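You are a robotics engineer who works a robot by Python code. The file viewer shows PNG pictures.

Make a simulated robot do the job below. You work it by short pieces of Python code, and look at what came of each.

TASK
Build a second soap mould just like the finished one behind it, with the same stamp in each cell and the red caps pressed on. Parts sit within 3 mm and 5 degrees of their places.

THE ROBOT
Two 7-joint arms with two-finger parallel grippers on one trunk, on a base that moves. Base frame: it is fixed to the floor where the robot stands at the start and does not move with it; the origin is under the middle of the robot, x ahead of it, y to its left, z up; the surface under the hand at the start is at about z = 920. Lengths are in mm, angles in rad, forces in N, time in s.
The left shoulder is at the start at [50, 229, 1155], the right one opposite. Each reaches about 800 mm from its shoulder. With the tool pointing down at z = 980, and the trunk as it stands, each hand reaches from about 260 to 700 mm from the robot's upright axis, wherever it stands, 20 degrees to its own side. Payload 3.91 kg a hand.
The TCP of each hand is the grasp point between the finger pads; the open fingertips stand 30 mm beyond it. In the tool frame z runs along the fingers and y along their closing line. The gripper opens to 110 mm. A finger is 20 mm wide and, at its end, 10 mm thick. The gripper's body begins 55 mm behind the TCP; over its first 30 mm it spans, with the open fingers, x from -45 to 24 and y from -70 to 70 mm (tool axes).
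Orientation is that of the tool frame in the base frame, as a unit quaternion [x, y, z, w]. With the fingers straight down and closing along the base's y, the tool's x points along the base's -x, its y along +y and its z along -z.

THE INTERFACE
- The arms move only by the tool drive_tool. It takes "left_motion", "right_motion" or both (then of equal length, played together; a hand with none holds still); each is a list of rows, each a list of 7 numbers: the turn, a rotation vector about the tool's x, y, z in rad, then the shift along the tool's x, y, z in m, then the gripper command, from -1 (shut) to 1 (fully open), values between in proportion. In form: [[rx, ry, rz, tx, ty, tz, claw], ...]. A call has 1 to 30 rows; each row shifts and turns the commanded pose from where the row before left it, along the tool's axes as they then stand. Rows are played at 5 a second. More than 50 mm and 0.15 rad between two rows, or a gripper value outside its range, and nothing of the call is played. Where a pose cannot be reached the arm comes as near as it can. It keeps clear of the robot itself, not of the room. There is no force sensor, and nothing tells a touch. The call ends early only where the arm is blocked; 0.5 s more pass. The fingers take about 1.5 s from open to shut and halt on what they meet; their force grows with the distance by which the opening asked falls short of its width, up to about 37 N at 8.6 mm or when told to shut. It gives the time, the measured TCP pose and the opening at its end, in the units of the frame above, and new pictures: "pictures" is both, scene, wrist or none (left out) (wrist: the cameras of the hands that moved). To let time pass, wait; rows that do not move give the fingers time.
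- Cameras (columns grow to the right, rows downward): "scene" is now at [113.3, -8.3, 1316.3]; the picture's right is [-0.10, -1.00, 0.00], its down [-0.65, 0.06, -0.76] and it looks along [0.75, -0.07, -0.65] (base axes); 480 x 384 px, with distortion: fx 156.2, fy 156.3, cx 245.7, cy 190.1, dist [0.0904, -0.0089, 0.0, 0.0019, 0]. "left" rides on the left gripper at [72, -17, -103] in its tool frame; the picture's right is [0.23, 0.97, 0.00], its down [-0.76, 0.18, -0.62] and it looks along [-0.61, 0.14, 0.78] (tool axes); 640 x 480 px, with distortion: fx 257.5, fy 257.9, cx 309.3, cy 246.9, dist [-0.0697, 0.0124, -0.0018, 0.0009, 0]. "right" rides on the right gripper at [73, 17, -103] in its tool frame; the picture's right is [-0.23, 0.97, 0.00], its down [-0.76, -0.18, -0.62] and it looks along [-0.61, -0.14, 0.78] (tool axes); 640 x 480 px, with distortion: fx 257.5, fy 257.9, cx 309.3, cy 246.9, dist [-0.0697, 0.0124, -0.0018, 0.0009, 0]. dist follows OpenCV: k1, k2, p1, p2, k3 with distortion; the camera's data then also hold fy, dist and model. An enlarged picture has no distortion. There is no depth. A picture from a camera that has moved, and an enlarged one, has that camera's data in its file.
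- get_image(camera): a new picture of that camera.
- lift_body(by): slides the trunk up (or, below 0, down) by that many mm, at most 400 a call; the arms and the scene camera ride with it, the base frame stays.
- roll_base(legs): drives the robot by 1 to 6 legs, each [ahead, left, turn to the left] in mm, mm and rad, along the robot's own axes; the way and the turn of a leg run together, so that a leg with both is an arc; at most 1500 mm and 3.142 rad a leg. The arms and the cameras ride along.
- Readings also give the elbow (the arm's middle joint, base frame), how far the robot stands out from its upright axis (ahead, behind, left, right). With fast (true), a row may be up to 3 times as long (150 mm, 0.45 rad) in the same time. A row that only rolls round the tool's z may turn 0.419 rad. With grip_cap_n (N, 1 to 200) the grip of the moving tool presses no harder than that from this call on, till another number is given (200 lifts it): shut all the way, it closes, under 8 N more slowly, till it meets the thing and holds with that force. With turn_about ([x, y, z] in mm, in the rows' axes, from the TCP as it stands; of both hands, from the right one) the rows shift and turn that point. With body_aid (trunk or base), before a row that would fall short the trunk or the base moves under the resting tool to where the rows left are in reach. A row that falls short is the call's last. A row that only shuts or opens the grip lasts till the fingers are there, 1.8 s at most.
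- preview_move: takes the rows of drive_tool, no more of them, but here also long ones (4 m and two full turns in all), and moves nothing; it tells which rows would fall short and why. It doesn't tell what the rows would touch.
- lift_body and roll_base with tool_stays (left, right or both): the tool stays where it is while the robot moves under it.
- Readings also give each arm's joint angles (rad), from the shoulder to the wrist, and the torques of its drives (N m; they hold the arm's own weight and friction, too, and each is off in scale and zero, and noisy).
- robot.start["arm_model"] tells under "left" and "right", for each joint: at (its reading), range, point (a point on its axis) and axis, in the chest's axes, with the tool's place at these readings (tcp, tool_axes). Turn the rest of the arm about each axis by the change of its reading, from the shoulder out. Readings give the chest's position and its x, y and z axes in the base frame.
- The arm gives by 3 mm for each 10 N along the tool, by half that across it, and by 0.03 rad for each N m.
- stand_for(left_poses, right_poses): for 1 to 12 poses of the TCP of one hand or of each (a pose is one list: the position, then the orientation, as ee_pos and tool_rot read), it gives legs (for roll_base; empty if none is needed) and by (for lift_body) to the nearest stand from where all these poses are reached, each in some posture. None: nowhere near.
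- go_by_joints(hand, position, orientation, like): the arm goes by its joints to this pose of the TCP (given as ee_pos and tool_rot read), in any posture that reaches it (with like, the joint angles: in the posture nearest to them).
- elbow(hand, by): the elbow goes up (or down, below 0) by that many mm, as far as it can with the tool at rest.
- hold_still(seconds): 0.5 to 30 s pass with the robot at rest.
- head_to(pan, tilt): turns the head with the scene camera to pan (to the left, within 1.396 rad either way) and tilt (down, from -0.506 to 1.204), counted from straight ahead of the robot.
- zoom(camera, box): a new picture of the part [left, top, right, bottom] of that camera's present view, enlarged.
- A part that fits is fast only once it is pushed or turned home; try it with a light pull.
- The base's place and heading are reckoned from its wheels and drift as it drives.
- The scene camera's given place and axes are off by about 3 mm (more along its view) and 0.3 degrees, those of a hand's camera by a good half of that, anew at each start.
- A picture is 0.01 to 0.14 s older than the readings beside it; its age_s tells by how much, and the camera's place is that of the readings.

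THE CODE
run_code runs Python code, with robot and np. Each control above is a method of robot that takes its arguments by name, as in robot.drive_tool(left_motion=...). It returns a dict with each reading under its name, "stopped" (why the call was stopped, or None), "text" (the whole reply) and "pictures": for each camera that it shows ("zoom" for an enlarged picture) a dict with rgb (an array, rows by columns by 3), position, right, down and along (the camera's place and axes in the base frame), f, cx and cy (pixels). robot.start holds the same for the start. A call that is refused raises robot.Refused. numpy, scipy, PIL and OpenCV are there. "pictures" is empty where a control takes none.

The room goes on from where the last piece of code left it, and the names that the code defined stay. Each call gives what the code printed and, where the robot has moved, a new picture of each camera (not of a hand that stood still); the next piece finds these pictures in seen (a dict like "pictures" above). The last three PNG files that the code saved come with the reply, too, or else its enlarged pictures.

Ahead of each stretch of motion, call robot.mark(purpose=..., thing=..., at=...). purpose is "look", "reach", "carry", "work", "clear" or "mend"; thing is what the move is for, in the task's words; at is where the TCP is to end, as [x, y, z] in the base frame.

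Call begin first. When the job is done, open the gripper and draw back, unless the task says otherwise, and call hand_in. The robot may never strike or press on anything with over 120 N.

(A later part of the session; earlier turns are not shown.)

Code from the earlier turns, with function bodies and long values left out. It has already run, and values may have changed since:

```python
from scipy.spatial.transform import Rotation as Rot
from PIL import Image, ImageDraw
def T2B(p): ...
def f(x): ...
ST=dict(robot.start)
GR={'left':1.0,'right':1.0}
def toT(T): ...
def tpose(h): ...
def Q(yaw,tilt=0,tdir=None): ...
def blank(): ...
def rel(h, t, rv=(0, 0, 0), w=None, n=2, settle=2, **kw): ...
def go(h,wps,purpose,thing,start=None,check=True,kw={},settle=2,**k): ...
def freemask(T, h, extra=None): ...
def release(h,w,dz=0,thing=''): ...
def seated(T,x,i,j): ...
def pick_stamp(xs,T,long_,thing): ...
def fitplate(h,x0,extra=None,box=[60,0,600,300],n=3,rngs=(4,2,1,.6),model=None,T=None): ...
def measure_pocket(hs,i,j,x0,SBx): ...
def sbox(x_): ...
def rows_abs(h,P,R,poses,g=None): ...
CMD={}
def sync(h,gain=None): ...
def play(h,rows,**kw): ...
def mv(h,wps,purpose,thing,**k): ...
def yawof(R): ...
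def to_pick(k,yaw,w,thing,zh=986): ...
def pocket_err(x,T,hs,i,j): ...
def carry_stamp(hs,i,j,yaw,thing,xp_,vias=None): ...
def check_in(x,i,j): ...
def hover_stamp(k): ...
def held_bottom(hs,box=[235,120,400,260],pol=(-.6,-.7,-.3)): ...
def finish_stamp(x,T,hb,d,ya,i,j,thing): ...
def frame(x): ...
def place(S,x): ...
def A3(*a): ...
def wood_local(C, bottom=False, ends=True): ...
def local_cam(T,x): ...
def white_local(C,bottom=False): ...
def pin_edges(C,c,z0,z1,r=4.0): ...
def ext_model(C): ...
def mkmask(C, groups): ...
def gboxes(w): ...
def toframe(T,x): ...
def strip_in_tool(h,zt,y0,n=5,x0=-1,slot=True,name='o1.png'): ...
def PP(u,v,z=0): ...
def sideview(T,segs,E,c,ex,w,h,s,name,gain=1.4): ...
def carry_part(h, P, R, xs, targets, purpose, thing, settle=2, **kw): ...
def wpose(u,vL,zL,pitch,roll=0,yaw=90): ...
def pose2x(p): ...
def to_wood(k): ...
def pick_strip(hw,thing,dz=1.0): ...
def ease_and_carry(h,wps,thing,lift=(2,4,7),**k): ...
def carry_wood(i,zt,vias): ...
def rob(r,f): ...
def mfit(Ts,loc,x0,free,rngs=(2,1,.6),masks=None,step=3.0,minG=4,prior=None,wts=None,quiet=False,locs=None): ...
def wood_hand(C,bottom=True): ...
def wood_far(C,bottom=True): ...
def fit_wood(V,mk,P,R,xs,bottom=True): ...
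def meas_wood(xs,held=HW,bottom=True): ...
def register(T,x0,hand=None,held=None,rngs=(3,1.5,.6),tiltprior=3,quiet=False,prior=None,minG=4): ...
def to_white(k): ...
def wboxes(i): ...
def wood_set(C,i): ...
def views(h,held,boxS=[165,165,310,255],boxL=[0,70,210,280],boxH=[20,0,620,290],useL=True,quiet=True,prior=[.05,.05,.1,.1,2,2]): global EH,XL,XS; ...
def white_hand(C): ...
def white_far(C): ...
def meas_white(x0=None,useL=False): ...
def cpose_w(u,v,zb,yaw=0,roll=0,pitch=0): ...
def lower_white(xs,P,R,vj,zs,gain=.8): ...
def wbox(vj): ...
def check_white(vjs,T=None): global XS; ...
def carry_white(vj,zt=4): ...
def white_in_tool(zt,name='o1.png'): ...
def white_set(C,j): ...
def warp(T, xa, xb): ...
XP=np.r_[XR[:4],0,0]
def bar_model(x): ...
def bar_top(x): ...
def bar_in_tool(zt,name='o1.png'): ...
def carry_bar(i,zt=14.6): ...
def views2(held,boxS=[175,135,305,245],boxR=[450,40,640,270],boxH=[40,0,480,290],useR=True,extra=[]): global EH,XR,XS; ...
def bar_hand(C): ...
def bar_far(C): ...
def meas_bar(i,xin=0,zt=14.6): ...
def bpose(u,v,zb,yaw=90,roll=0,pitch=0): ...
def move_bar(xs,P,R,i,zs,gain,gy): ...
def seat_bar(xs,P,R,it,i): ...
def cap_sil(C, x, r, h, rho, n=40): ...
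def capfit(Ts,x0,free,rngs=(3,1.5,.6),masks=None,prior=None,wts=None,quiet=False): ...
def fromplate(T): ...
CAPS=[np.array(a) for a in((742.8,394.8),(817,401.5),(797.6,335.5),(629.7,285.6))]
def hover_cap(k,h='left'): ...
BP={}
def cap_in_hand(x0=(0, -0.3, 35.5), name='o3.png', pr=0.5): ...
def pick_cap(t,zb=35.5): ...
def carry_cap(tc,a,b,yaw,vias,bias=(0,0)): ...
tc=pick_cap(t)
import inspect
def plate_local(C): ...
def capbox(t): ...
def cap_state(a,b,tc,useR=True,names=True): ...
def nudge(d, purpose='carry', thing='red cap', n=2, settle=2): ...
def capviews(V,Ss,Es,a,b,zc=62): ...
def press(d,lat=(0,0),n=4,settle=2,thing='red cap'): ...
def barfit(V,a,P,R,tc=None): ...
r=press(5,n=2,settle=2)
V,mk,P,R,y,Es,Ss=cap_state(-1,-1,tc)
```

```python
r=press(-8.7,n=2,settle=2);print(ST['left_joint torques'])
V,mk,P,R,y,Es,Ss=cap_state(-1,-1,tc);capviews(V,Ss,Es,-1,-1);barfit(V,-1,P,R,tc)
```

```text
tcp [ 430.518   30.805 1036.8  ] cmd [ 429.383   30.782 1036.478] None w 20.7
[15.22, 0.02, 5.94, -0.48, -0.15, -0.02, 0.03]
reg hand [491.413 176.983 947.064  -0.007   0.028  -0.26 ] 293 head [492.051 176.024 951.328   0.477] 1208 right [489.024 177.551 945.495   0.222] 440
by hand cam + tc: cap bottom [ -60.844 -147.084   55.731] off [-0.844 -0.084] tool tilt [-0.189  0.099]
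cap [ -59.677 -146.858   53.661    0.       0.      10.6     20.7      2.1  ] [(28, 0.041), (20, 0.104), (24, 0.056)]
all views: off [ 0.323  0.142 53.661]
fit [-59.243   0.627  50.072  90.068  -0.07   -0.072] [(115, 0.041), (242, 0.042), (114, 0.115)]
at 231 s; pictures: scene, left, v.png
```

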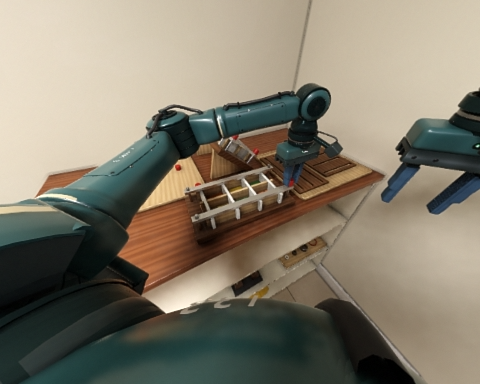

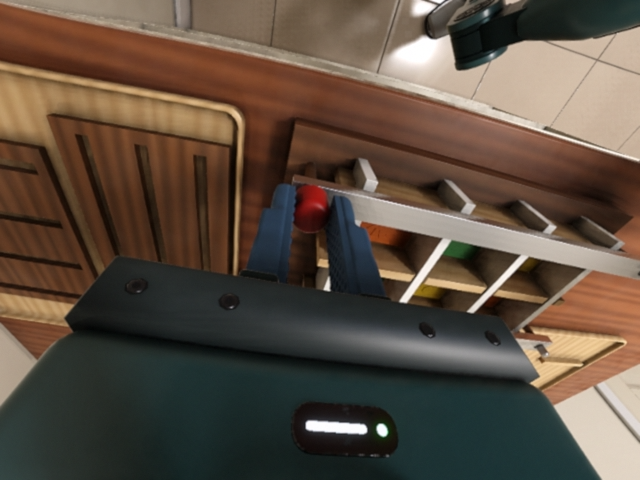

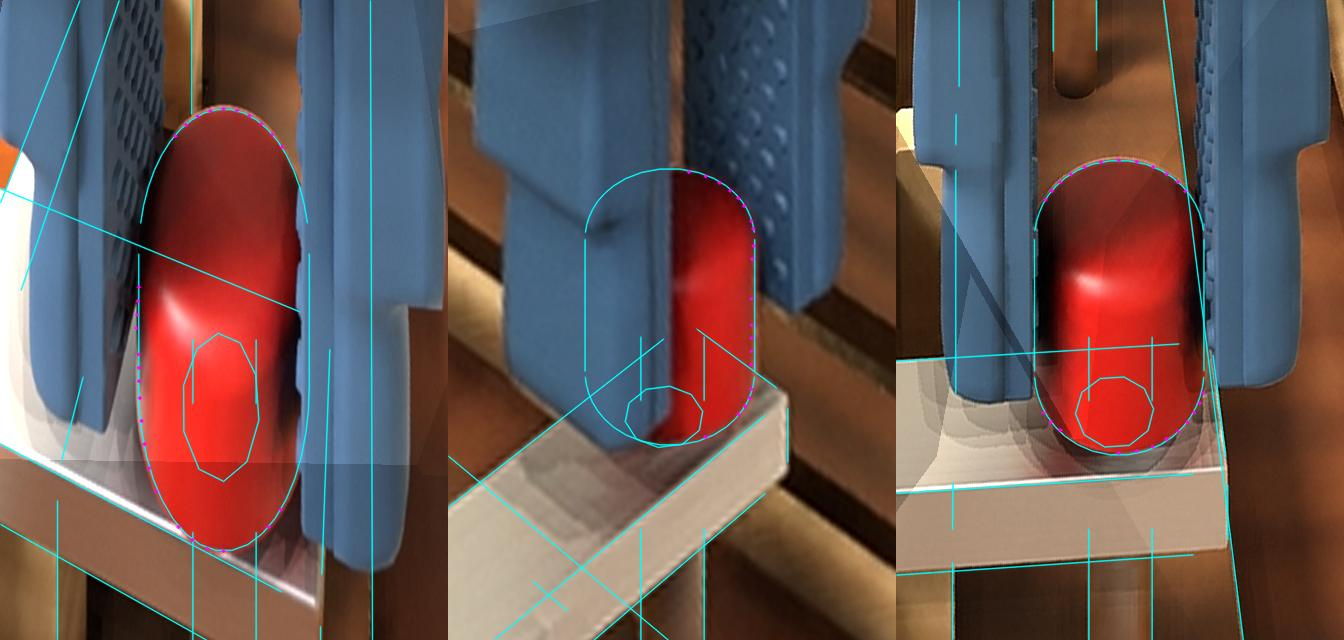

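```python
r=press(16,n=4,settle=3);print(ST['left_joint torques'],ST['left_joint angles'])
V,mk,P,R,y,Es,Ss=cap_state(-1,-1,tc);capviews(V,Ss,Es,-1,-1);barfit(V,-1,P,R,tc);print(cap_in_hand(tc,None))
```

```text
tcp [ 429.341   30.552 1032.2  ] cmd [ 429.383   30.782 1020.478] None w 20.7
[5.61, 0.27, -0.39, -0.42, -0.22, 0.44, 0.06] [1.593, 0.377, -1.412, 1.415, 1.564, -1.737, 1.936]
reg hand [491.629 177.436 944.743  -0.009   0.027  -0.273] 166 head [492.069 176.022 951.392   0.477] 1207 right [488.585 177.811 947.157   0.179] 470
by hand cam + tc: cap bottom [ -61.137 -147.696   51.292] off [-1.137 -0.696] tool tilt [-0.044 -0.174]
cap [ -59.675 -147.28    48.687    0.       0.      10.6     20.7      2.1  ] [(24, 0.069), (17, 0.033), (25, 0.097)]
all views: off [ 0.325 -0.28  48.687]
fit [-59.118   0.267  49.868  90.049  -0.263  -0.12 ] [(96, 0.021), (217, 0.047), (113, 0.131)]
held cap bottom in tool [ 0.357  0.408 35.98 ] tilt [0.069 0.025] 30 0.174
[ 0.357  0.408 35.98 ]
at 233 s; pictures: scene, left, v.png
```

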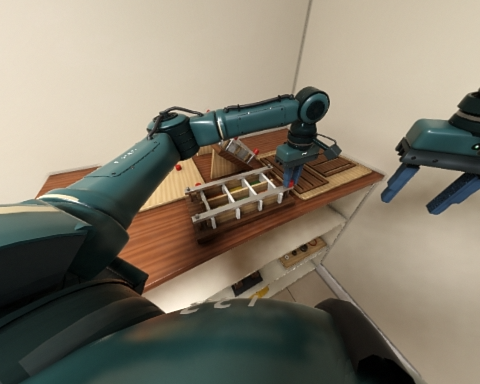

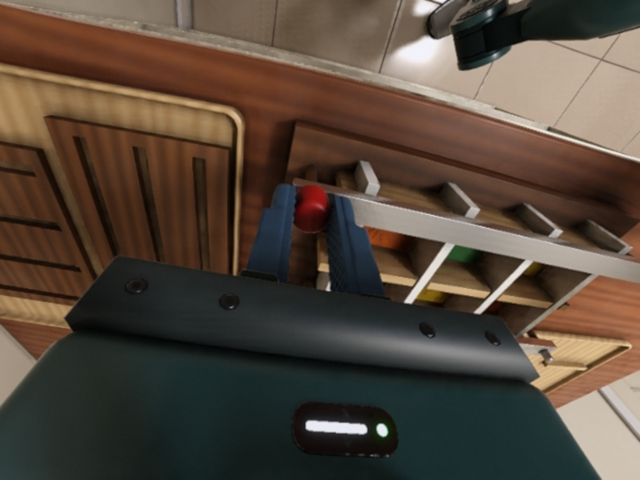

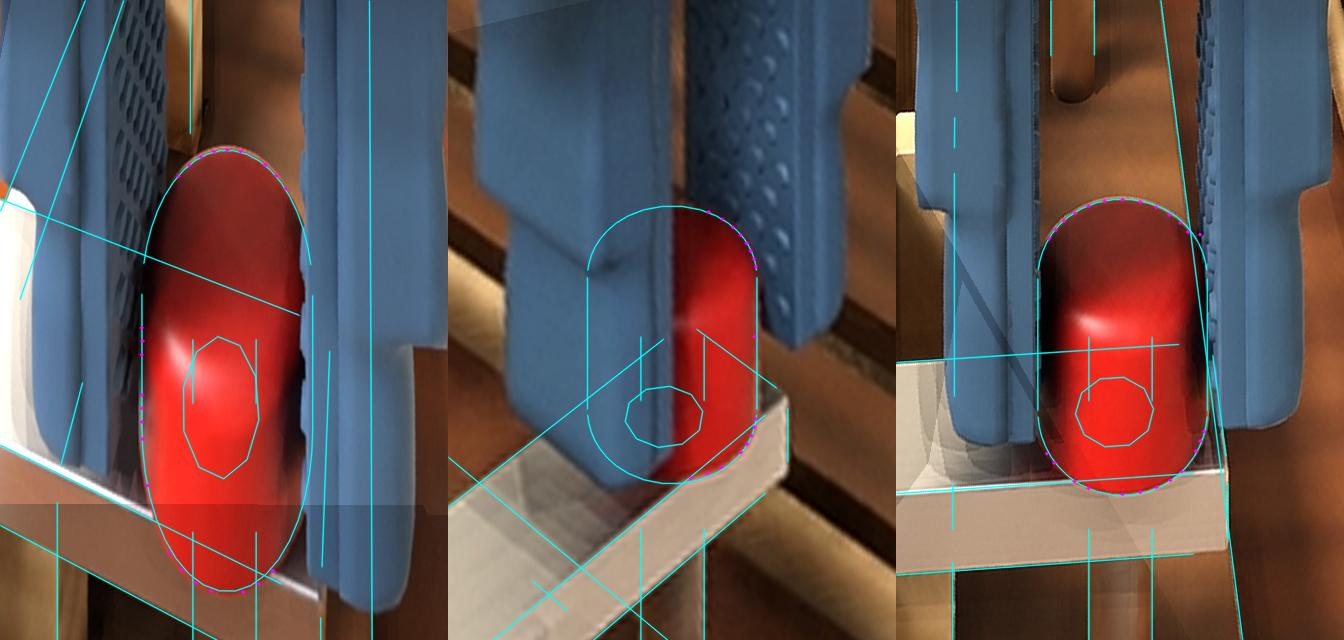

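```python
r=press(-16,n=3,settle=2);print(ST['left_joint torques'])
V,mk,P,R,y,Es,Ss=cap_state(-1,-1,tc);capviews(V,Ss,Es,-1,-1);barfit(V,-1,P,R,tc)
```

```text
tcp [ 429.617   29.982 1034.1  ] cmd [ 429.383   30.782 1036.478] None w 20.4
[18.13, -0.06, 8.41, -0.6, -0.25, 0.37, 0.04]
reg hand [490.214 177.643 944.729   0.061  -0.034  -0.287] 169 head [492.054 176.068 951.372   0.483] 1181 right [488.73  178.227 945.881   0.222] 297
by hand cam + tc: cap bottom [ -61.538 -147.303   52.355] off [-1.538 -0.303] tool tilt [-0.112  0.102]
cap [ -60.152 -146.918   49.867    0.       0.      10.6     20.7      2.1  ] [(25, 0.068), (15, 0.082), (27, 0.074)]
all views: off [-0.152  0.082 49.867]
fit [-59.2     0.429  50.006  90.055  -0.15   -0.072] [(99, 0.026), (228, 0.045), (105, 0.129)]
at 234 s; pictures: scene, v.png
```

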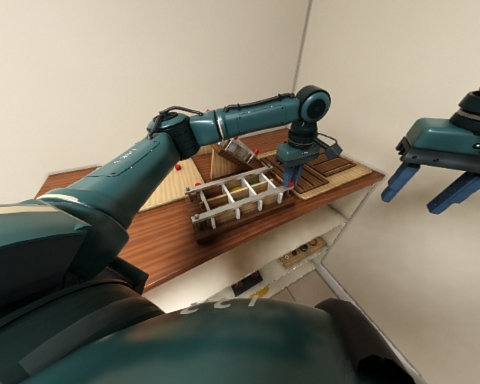

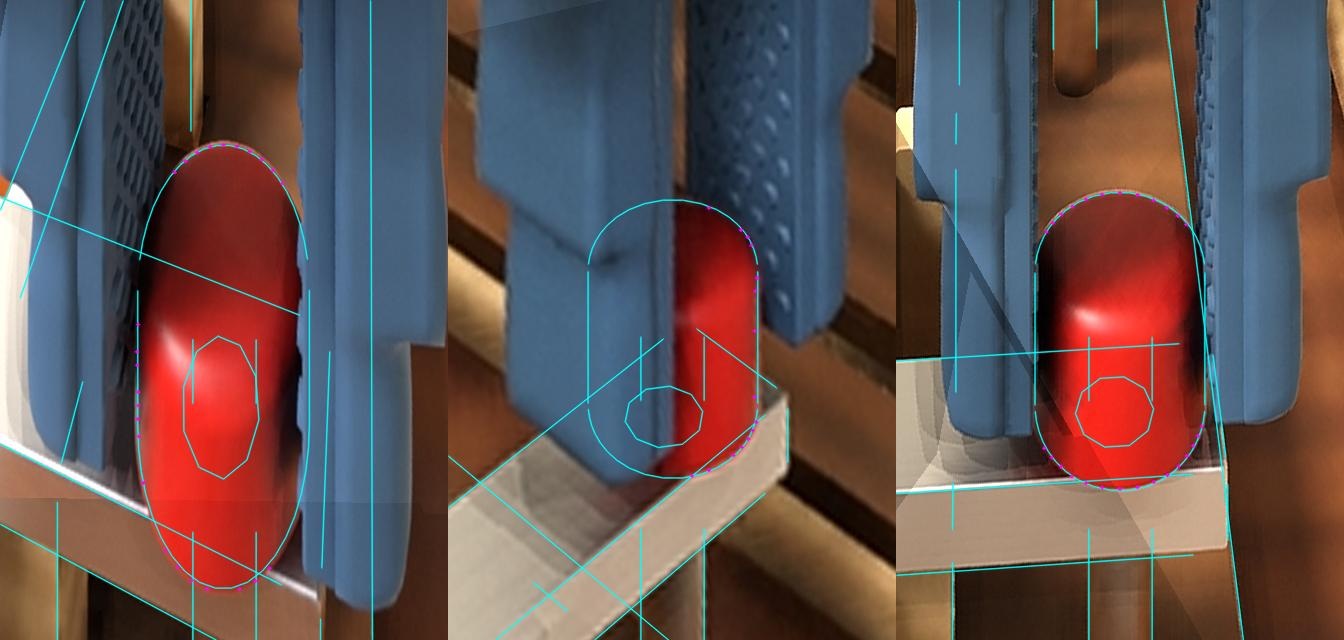

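```python
release('left',34,thing='red cap')
P,R=CMD['left'];c=A3(*CAPS[2][:2],0)+[-1.3,-2.0,0]
mv('left',[(P+[0,0,32],R,None),([490,170,1066],Q(-3),34),([570,310,1062],Q(-6),34),([c[0]-35,c[1]-4,1022],Q(-10),34),([c[0],c[1],1000],Q(-10),34),([c[0],c[1],984],Q(-10),34)],'reach','red cap')
t=hover_cap(2)
```

```text
released 34.6
t 241.1 rows 20 err [ 0.496 -0.099 -2.1  ] w 34.6 elbow [ 565.  526. 1148.] q [ 1.49  1.09 -1.36  0.96  1.46 -1.66  0.59] chest z 1156.2
   sync diff [ 0.963  1.041 -1.896] [-0.06   0.017  0.107]
cap [797.242 336.123 923.588   0.      0.     10.6    20.7     2.1  ] [(54, 0.081)]
cap bottom in tool [ 0.643  0.343 58.719]
at 241 s; pictures: scene, left, o1.png
```

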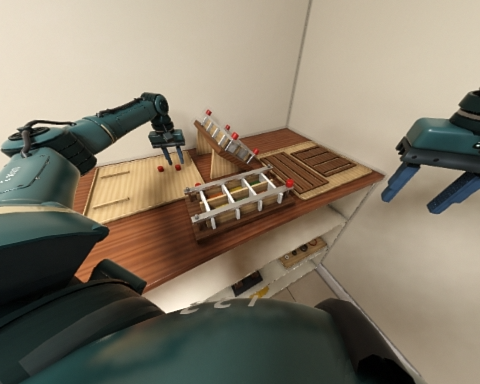

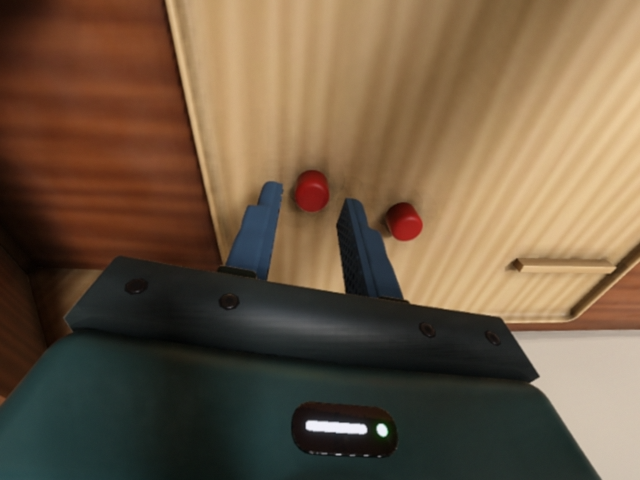

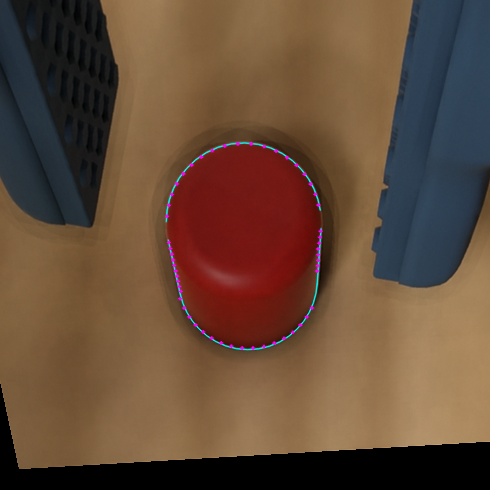

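```python
tc=pick_cap(t);print(tpose('left')[0])
```

```text
w 20.1
held cap bottom in tool [-1.262 -0.213 35.202] tilt [-0.033 -0.405] 28 0.058
[796.625 335.496 960.5  ]
at 243 s; pictures: scene, left, o3.png
```

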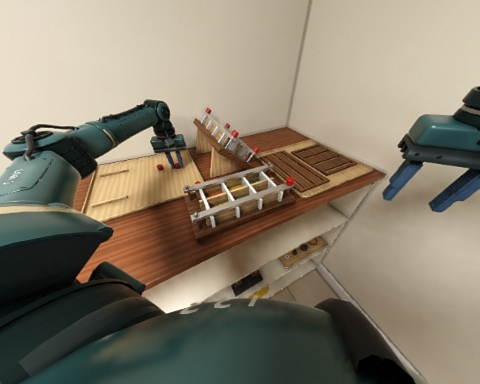

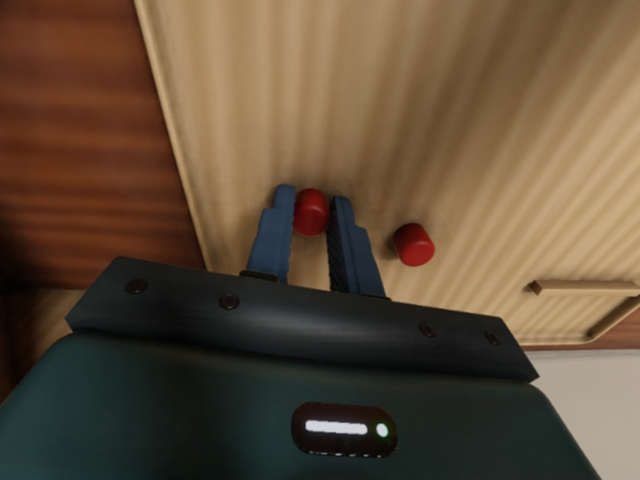

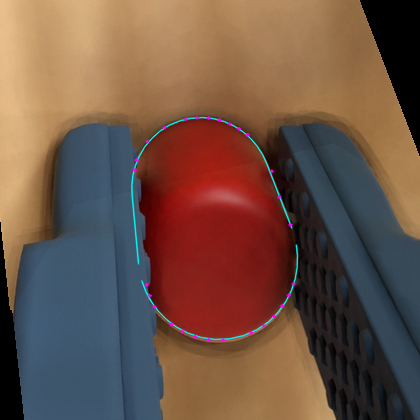

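```python
carry_cap(tc,1,-1,0,[[690,325,1056],[565,285,1070],[549,75,1070]],bias=(0,-.5))
V,mk,P,R,y,Es,Ss=cap_state(1,-1,tc);capviews(V,Ss,Es,1,-1);print(tpose('left')[0],CMD['left'][0],ST['left_joint torques'])
```

```text
t 246.5 rows 19 err [-0.303 -1.918  0.359] w 20.4 elbow [ 523.  321. 1182.] q [ 1.66  0.41 -1.44  1.06  1.56 -1.76  1.56] chest z 1154.9
   sync diff [ 0.165 -1.7    0.609] [-0.008  0.038  0.175]
reg hand [490.764 177.482 944.954   0.008  -0.022   0.012] 198 head [491.919 175.963 951.328   0.488] 1211 right [488.743 178.056 944.896   0.327] 389
by hand cam + tc: cap bottom [  59.034 -148.722   68.598] off [-0.966 -1.722] tool tilt [-0.064  0.006]
cap [  59.252 -148.628   68.3      0.       0.      10.6     20.7      2.1  ] [(26, 0.045), (17, 0.085), (21, 0.263)]
all views: off [-0.748 -1.628 68.3  ]
[ 547.681   28.577 1048.3  ] [ 548.008   30.24  1048.032] [16.53, 0.91, 5.31, 0.11, -0.12, -0.14, -0.01]
at 247 s; pictures: scene, left, v.png
```

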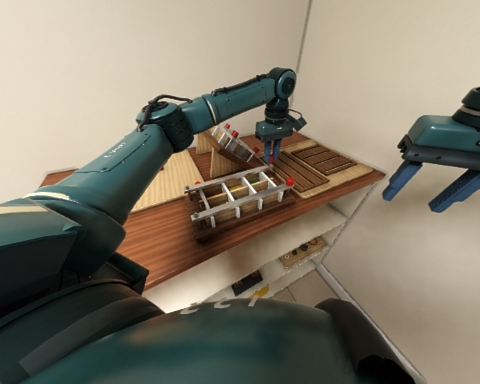

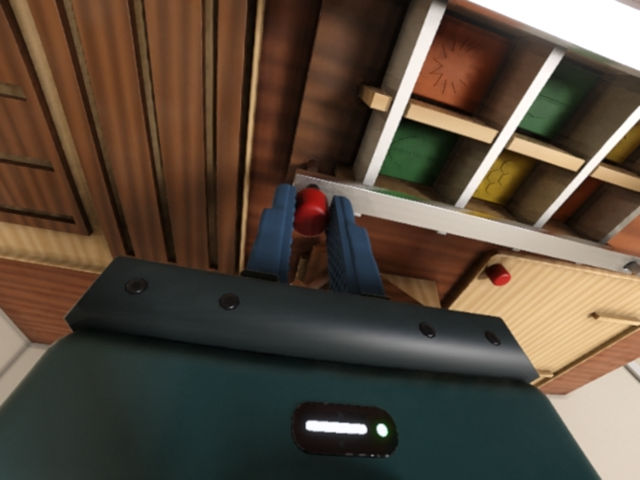

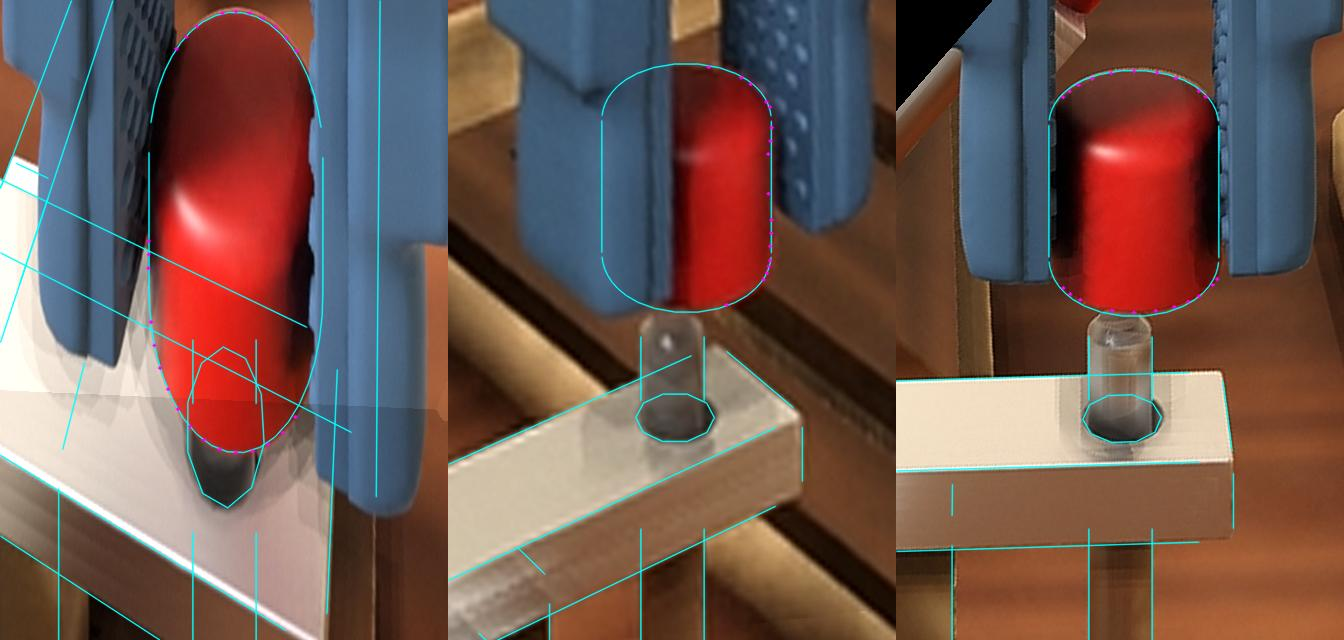

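```python
nudge([.55,1.0,-4.6])
V,mk,P,R,y,Es,Ss=cap_state(1,-1,tc);capviews(V,Ss,Es,1,-1);print(ST['left_joint torques'])
```

```text
tcp [ 548.863   30.344 1044.6  ] cmd [ 548.555   31.242 1043.432] None w 20.4
reg hand [490.049 178.228 944.877   0.092   0.13   -0.04 ] 180 head [492.085 176.055 951.302   0.501] 1190 right [488.879 178.027 944.983   0.33 ] 539
by hand cam + tc: cap bottom [  59.547 -147.547   63.812] off [-0.453 -0.547] tool tilt [-0.032 -0.167]
cap [  59.844 -147.407   63.347    0.       0.      10.6     20.7      2.1  ] [(23, 0.064), (15, 0.1), (21, 0.18)]
all views: off [-0.156 -0.407 63.347]
[16.21, 0.46, 5.13, -0.07, -0.04, -0.07, 0.04]
at 247 s; pictures: scene, left, v.png
```

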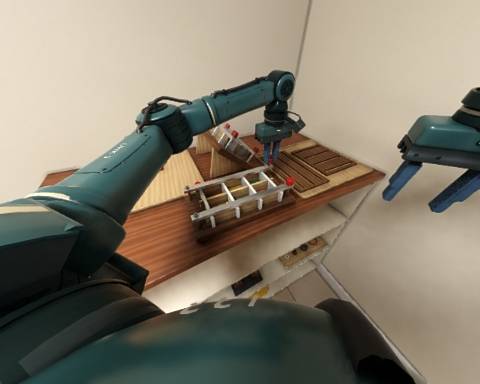

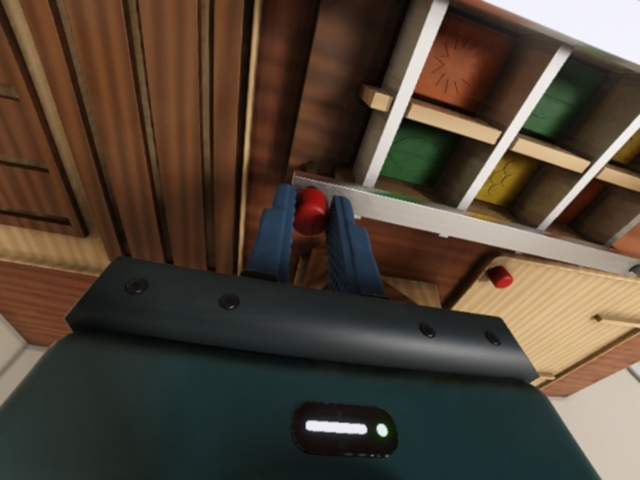

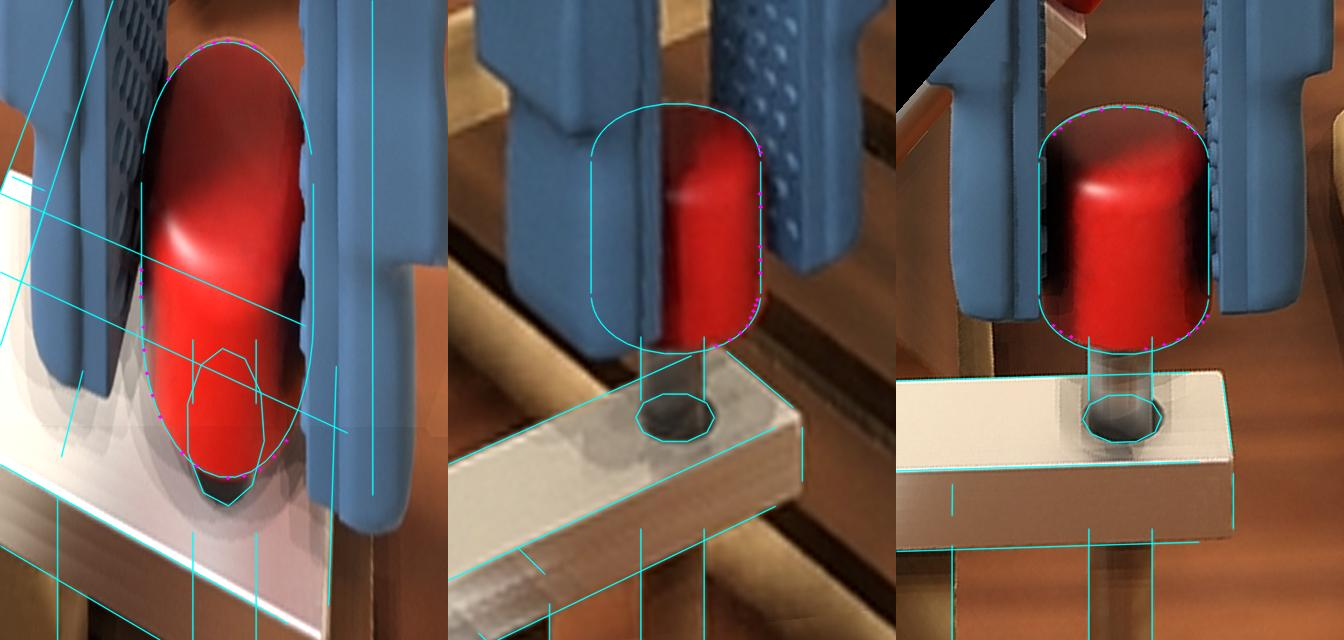

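```python
r=press(28.5,(.1,.1),n=7,settle=3);print(ST['left_joint torques'])
V,mk,P,R,y,Es,Ss=cap_state(1,-1,tc);capviews(V,Ss,Es,1,-1);barfit(V,1,P,R,tc)
```

```text
tcp [ 548.872   31.051 1030.8  ] cmd [ 548.655   31.342 1014.932] None w 20.4
[1.98, -0.98, -1.69, 0.53, 0.47, 0.3, 0.08]
reg hand [492.261 178.442 943.394  -0.009  -0.152   0.073] 140 head [492.008 176.145 951.412   0.476] 1185 right [488.94  177.654 946.174   0.213] 507
by hand cam + tc: cap bottom [  58.915 -147.189   50.253] off [-1.085 -0.189] tool tilt [ 0.315 -0.381]
cap [  60.155 -146.885   48.724    0.       0.      10.6     20.7      2.1  ] [(14, 0.051), (14, 0.183), (17, 0.056)]
all views: off [ 0.155  0.115 48.724]
fit [59.98  -0.448 49.992 89.692 -0.334  0.088] [(97, 0.039), (256, 0.064), (60, 0.144)]
at 250 s; pictures: scene, left, v.png
```

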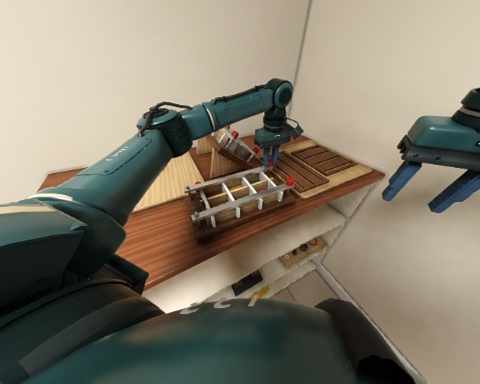

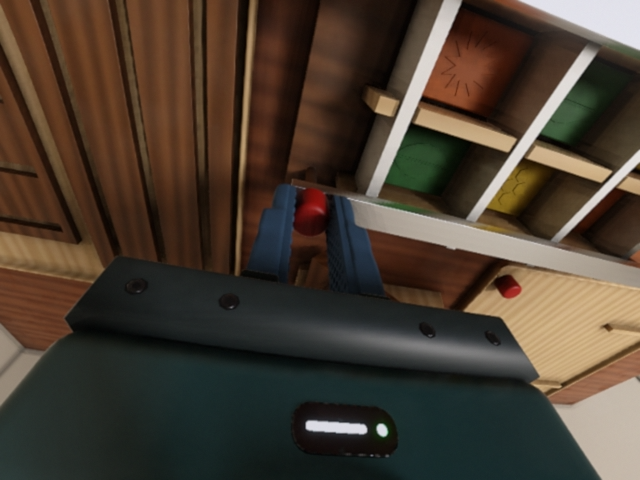

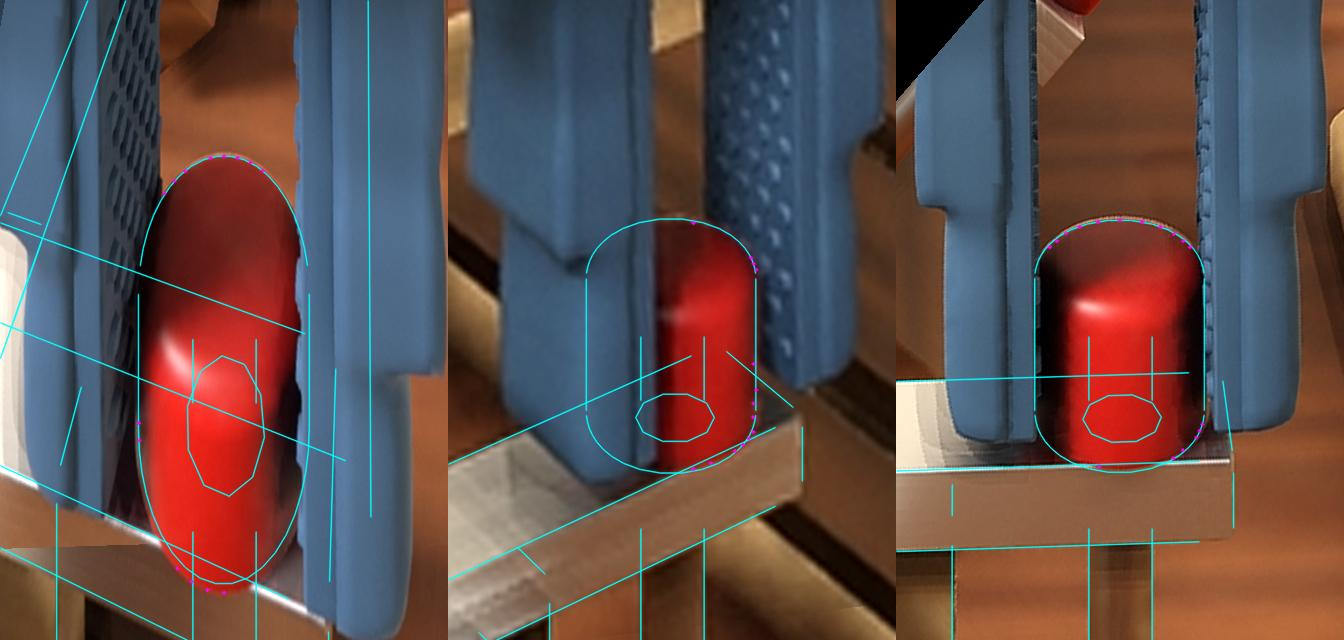

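```python
r=press(-19.5,n=3,settle=2);print(ST['left_joint torques'])
V,mk,P,R,y,Es,Ss=cap_state(1,-1,tc);capviews(V,Ss,Es,1,-1);barfit(V,1,P,R,tc)
```

```text
tcp [ 548.61    31.521 1036.1  ] cmd [ 548.655   31.342 1034.432] None w 20.4
[16.57, -0.02, 5.05, -0.33, -0.08, -0.04, 0.0]
reg hand [492.291 178.276 945.467   0.022   0.219  -0.01 ] 169 head [492.299 175.903 951.135   0.506] 1186 right [489.584 178.111 945.232   0.219] 379
by hand cam + tc: cap bottom [  59.663 -146.95    55.411] off [-0.337  0.05 ] tool tilt [-0.068 -0.206]
cap [  60.368 -146.906   54.675    0.       0.      10.6     20.7      2.1  ] [(20, 0.059), (11, 0.096), (18, 0.197)]
all views: off [ 0.368  0.094 54.675]
fit [60.108 -0.28  49.869 89.884 -0.29  -0.038] [(115, 0.019), (257, 0.066), (66, 0.102)]
at 251 s; pictures: scene, left, v.png
```

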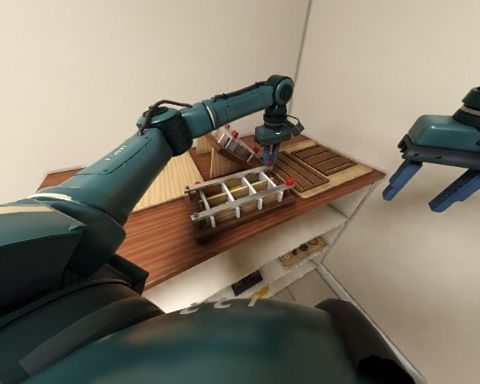

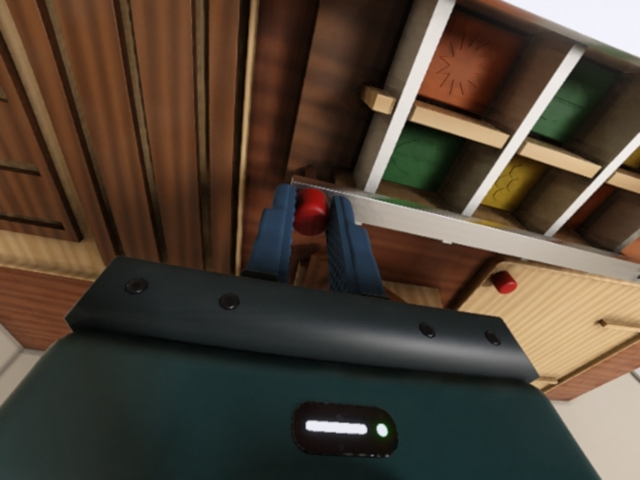

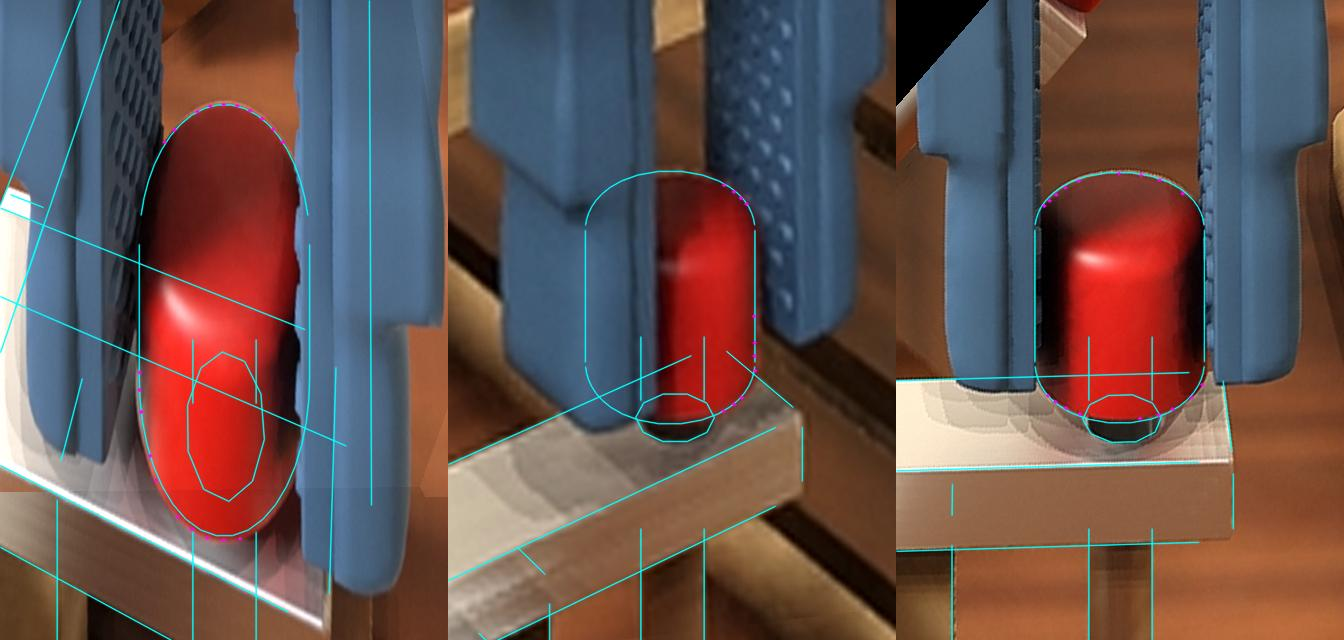

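```python
r=press(25,(-.1,-.2),n=6,settle=4);print(ST['left_joint torques'])
V,mk,P,R,y,Es,Ss=cap_state(1,-1,tc);capviews(V,Ss,Es,1,-1);barfit(V,1,P,R,tc);cap_in_hand(tc,None)
```

```text
tcp [ 549.533   32.952 1028.8  ] cmd [ 548.555   31.142 1009.432] None w 20.4
[-1.2, -0.94, -2.88, 0.13, 0.17, 0.85, 0.09]
reg hand [491.5   179.075 943.016   0.094  -0.106   0.056] 138 head [491.941 176.377 951.765   0.504] 1066 right [488.423 178.916 948.239   0.28 ] 559
by hand cam + tc: cap bottom [  59.061 -147.328   48.952] off [-0.939 -0.328] tool tilt [ 0.483 -0.507]
cap [  59.614 -147.197   49.378    0.       0.      10.6     20.7      2.1  ] [(18, 0.078), (5, 0.07), (19, 0.329)]
all views: off [-0.386 -0.197 49.378]
fit [59.832 -1.194 50.321 89.764 -0.315 -0.14 ] [(102, 0.032), (236, 0.071), (54, 0.147)]
held cap bottom in tool [-1.912  1.329 35.206] tilt [0.154 0.078] 30 0.274
at 253 s; pictures: scene, left, v.png
```

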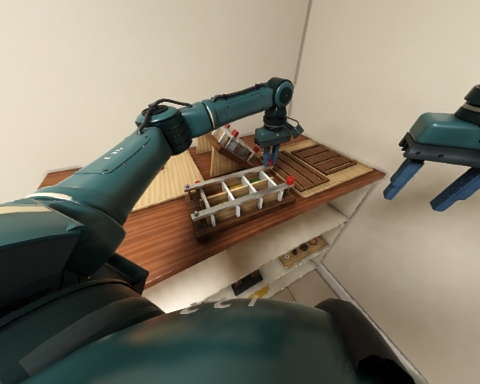

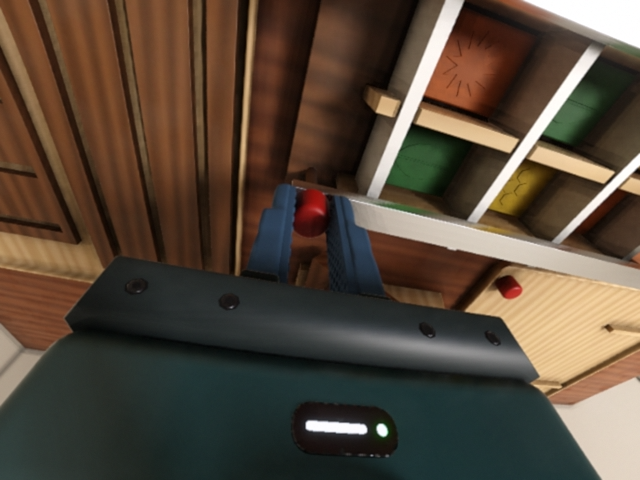

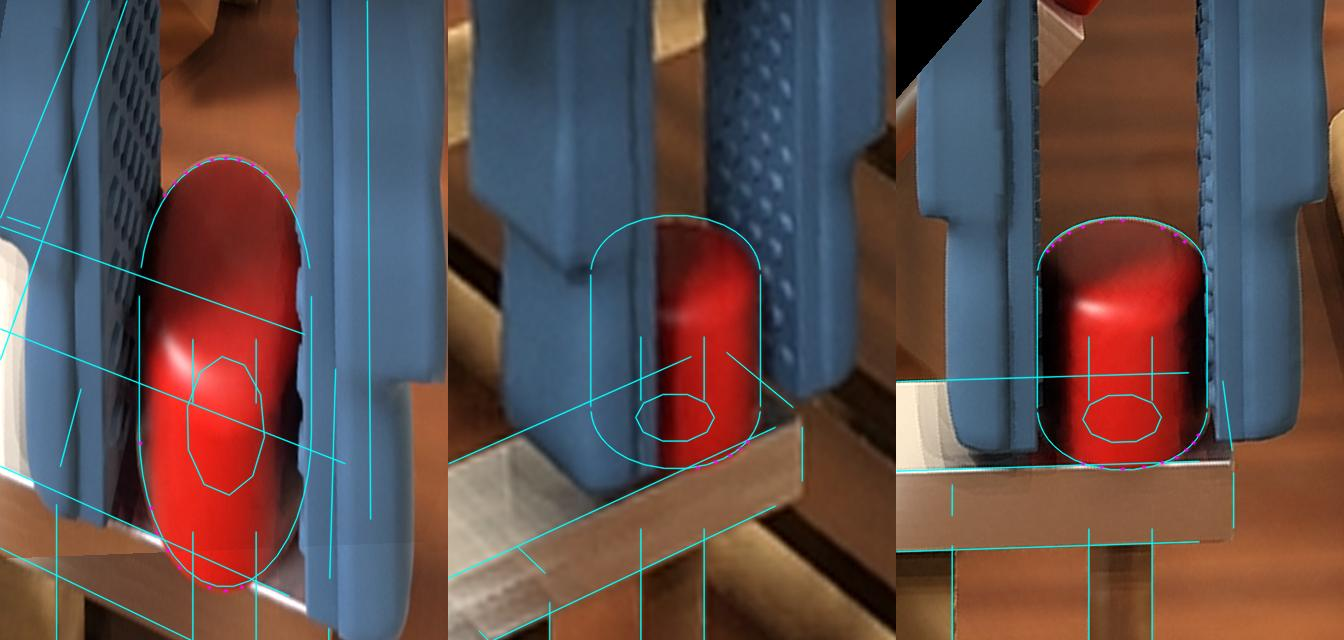

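```python
def ease_up(steps,settle=2,thing='red cap'):
    R=CMD['left'][1];g=GR['left']
    robot.mark(purpose='work',thing=thing,at=T2B(CMD['left'][0]+A3(0,0,sum(steps))).tolist())
    rows=[[0,0,0,*(R.inv().apply([0,0,s_])/1000),g] for s_ in steps]+[[0,0,0,0,0,0,g]]*settle
    r=play('left',[[float(v) for v in r_] for r_ in rows]);print('tcp',tpose('left')[0],'cmd',CMD['left'][0],r['stopped'],'w',ST['left_width'],ST['left_joint torques'])
ease_up([8,7,4,2.3,1.2])
V,mk,P,R,y,Es,Ss=cap_state(1,-1,tc);capviews(V,Ss,Es,1,-1);cap_in_hand(tc,None)
```

```text
tcp [ 548.532   32.116 1028.7  ] cmd [ 548.555   31.142 1031.932] None w 20.4 [18.69, 0.38, 6.68, -0.73, -0.42, 0.64, 0.06]
reg hand [492.185 178.026 942.892   0.052  -0.122   0.068] 156 head [492.136 176.069 951.289   0.501] 1163 right [488.031 178.162 946.627   0.166] 466
by hand cam + tc: cap bottom [  58.662 -147.076   49.964] off [-1.338 -0.076] tool tilt [0.157 0.075]
cap [  59.899 -146.78    49.457    0.       0.      10.6     20.7      2.1  ] [(18, 0.099), (14, 0.127), (18, 0.144)]
all views: off [-0.101  0.22  49.457]
held cap bottom in tool [-2.08   1.039 35.277] tilt [-0.191 -0.026] 25 0.321
at 254 s; pictures: scene, v.png
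```

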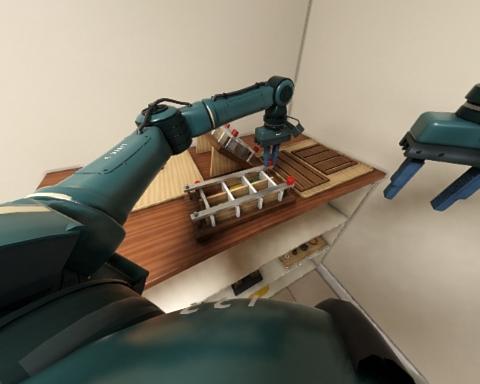

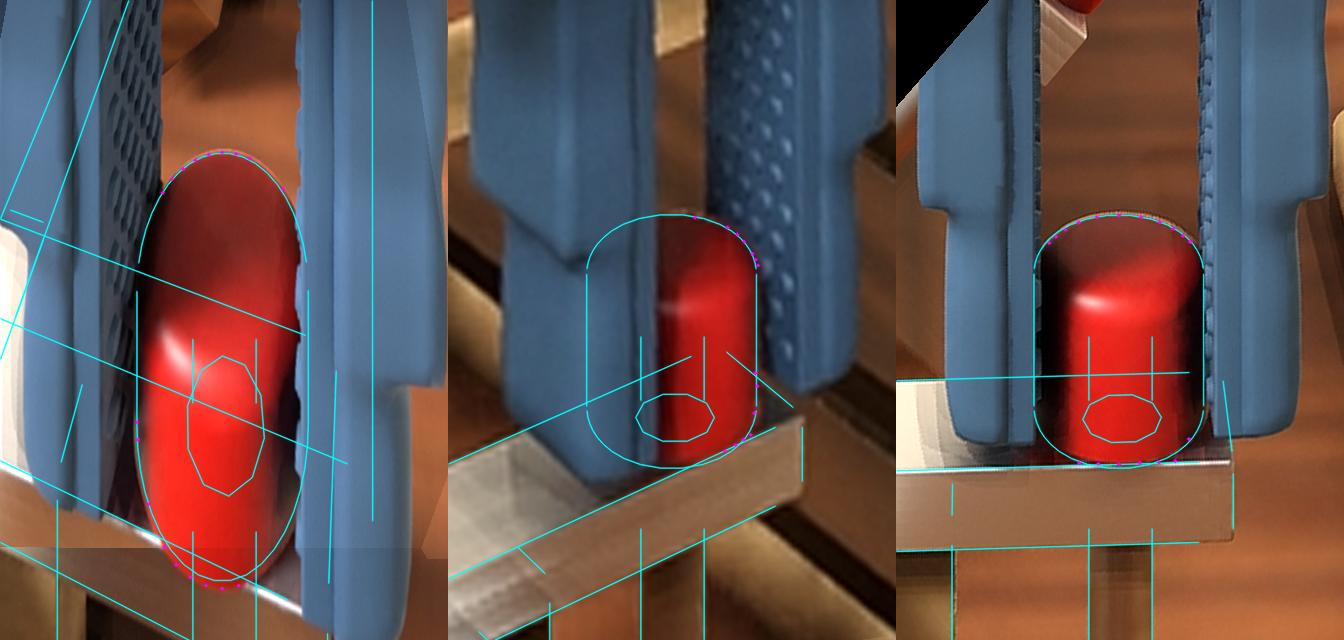

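```python
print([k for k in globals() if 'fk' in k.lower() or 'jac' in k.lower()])
am=robot.start['arm_model']['left'];print(am if not isinstance(am,dict) else {k:(v if k!='joints' else v[:2]) for k,v in am.items()})
nudge([.1,1.0,.3],purpose='work',n=1,settle=2);print(ST['left_joint torques'])
V,mk,P,R,y,Es,Ss=cap_state(1,-1,tc);capviews(V,Ss,Es,1,-1)
```

```text
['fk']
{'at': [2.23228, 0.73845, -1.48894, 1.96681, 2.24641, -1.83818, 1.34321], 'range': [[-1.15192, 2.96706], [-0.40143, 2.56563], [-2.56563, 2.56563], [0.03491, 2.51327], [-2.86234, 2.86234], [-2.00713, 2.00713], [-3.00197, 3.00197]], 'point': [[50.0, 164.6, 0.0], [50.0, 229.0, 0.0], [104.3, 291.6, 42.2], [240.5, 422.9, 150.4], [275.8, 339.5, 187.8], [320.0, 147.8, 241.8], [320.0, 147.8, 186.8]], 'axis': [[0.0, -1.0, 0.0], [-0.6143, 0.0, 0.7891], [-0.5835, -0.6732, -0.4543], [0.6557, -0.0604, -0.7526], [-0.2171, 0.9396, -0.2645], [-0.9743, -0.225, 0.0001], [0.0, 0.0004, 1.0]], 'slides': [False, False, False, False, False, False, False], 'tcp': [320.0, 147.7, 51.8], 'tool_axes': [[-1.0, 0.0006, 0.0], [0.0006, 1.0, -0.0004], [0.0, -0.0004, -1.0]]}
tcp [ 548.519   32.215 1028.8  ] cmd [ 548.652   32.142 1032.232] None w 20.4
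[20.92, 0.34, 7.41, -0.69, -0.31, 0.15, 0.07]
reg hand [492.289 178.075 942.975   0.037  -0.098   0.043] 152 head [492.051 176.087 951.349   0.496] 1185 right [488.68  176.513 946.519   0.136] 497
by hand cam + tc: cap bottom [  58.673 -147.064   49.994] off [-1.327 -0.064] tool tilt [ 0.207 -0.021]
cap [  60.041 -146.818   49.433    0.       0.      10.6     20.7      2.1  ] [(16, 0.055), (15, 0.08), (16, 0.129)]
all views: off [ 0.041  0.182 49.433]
at 255 s; pictures: scene, v.png
```

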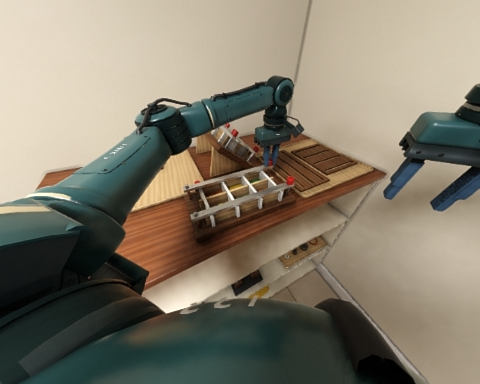

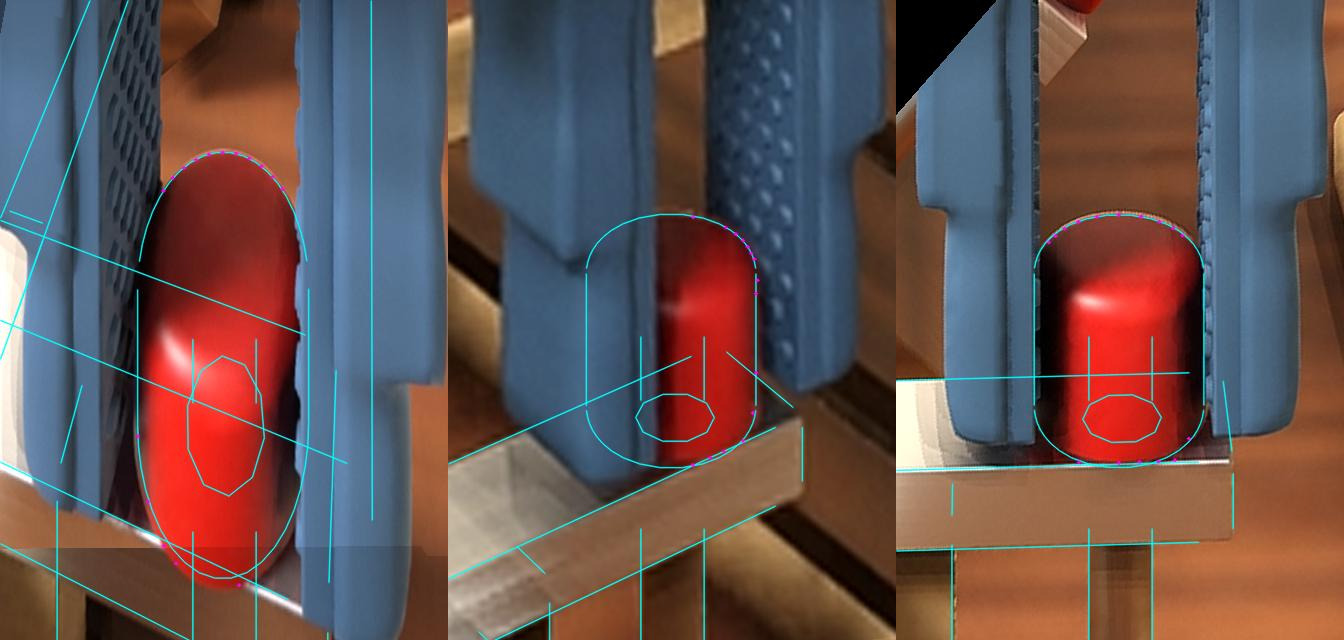

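```python
release('left',34,thing='red cap')
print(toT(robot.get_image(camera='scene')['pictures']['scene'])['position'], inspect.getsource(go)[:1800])
blank()
```

```text
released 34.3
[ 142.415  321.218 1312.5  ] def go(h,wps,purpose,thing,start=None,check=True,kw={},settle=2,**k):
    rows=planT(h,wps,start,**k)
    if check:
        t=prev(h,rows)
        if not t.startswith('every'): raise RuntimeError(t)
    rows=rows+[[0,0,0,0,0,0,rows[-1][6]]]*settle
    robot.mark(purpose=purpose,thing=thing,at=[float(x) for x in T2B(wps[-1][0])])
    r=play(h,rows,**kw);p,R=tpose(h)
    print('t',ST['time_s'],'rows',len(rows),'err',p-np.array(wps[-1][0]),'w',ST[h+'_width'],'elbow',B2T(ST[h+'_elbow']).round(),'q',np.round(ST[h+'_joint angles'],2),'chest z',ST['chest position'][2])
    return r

at 256 s; pictures: scene, left, b.png
```

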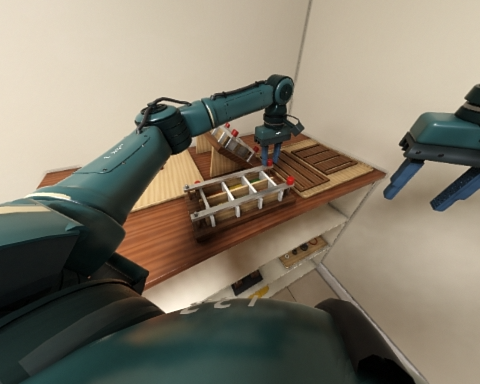

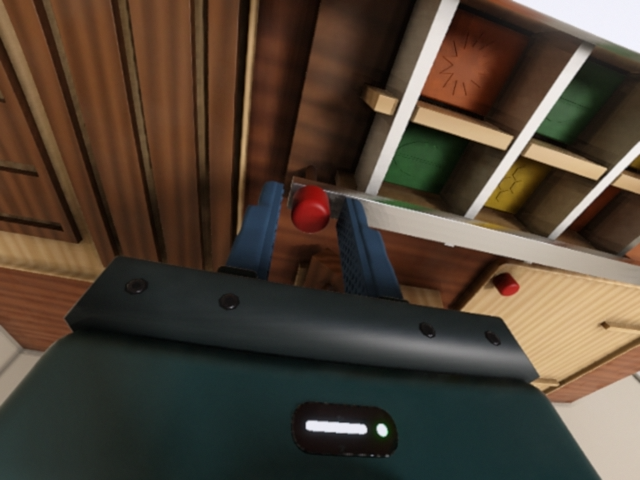

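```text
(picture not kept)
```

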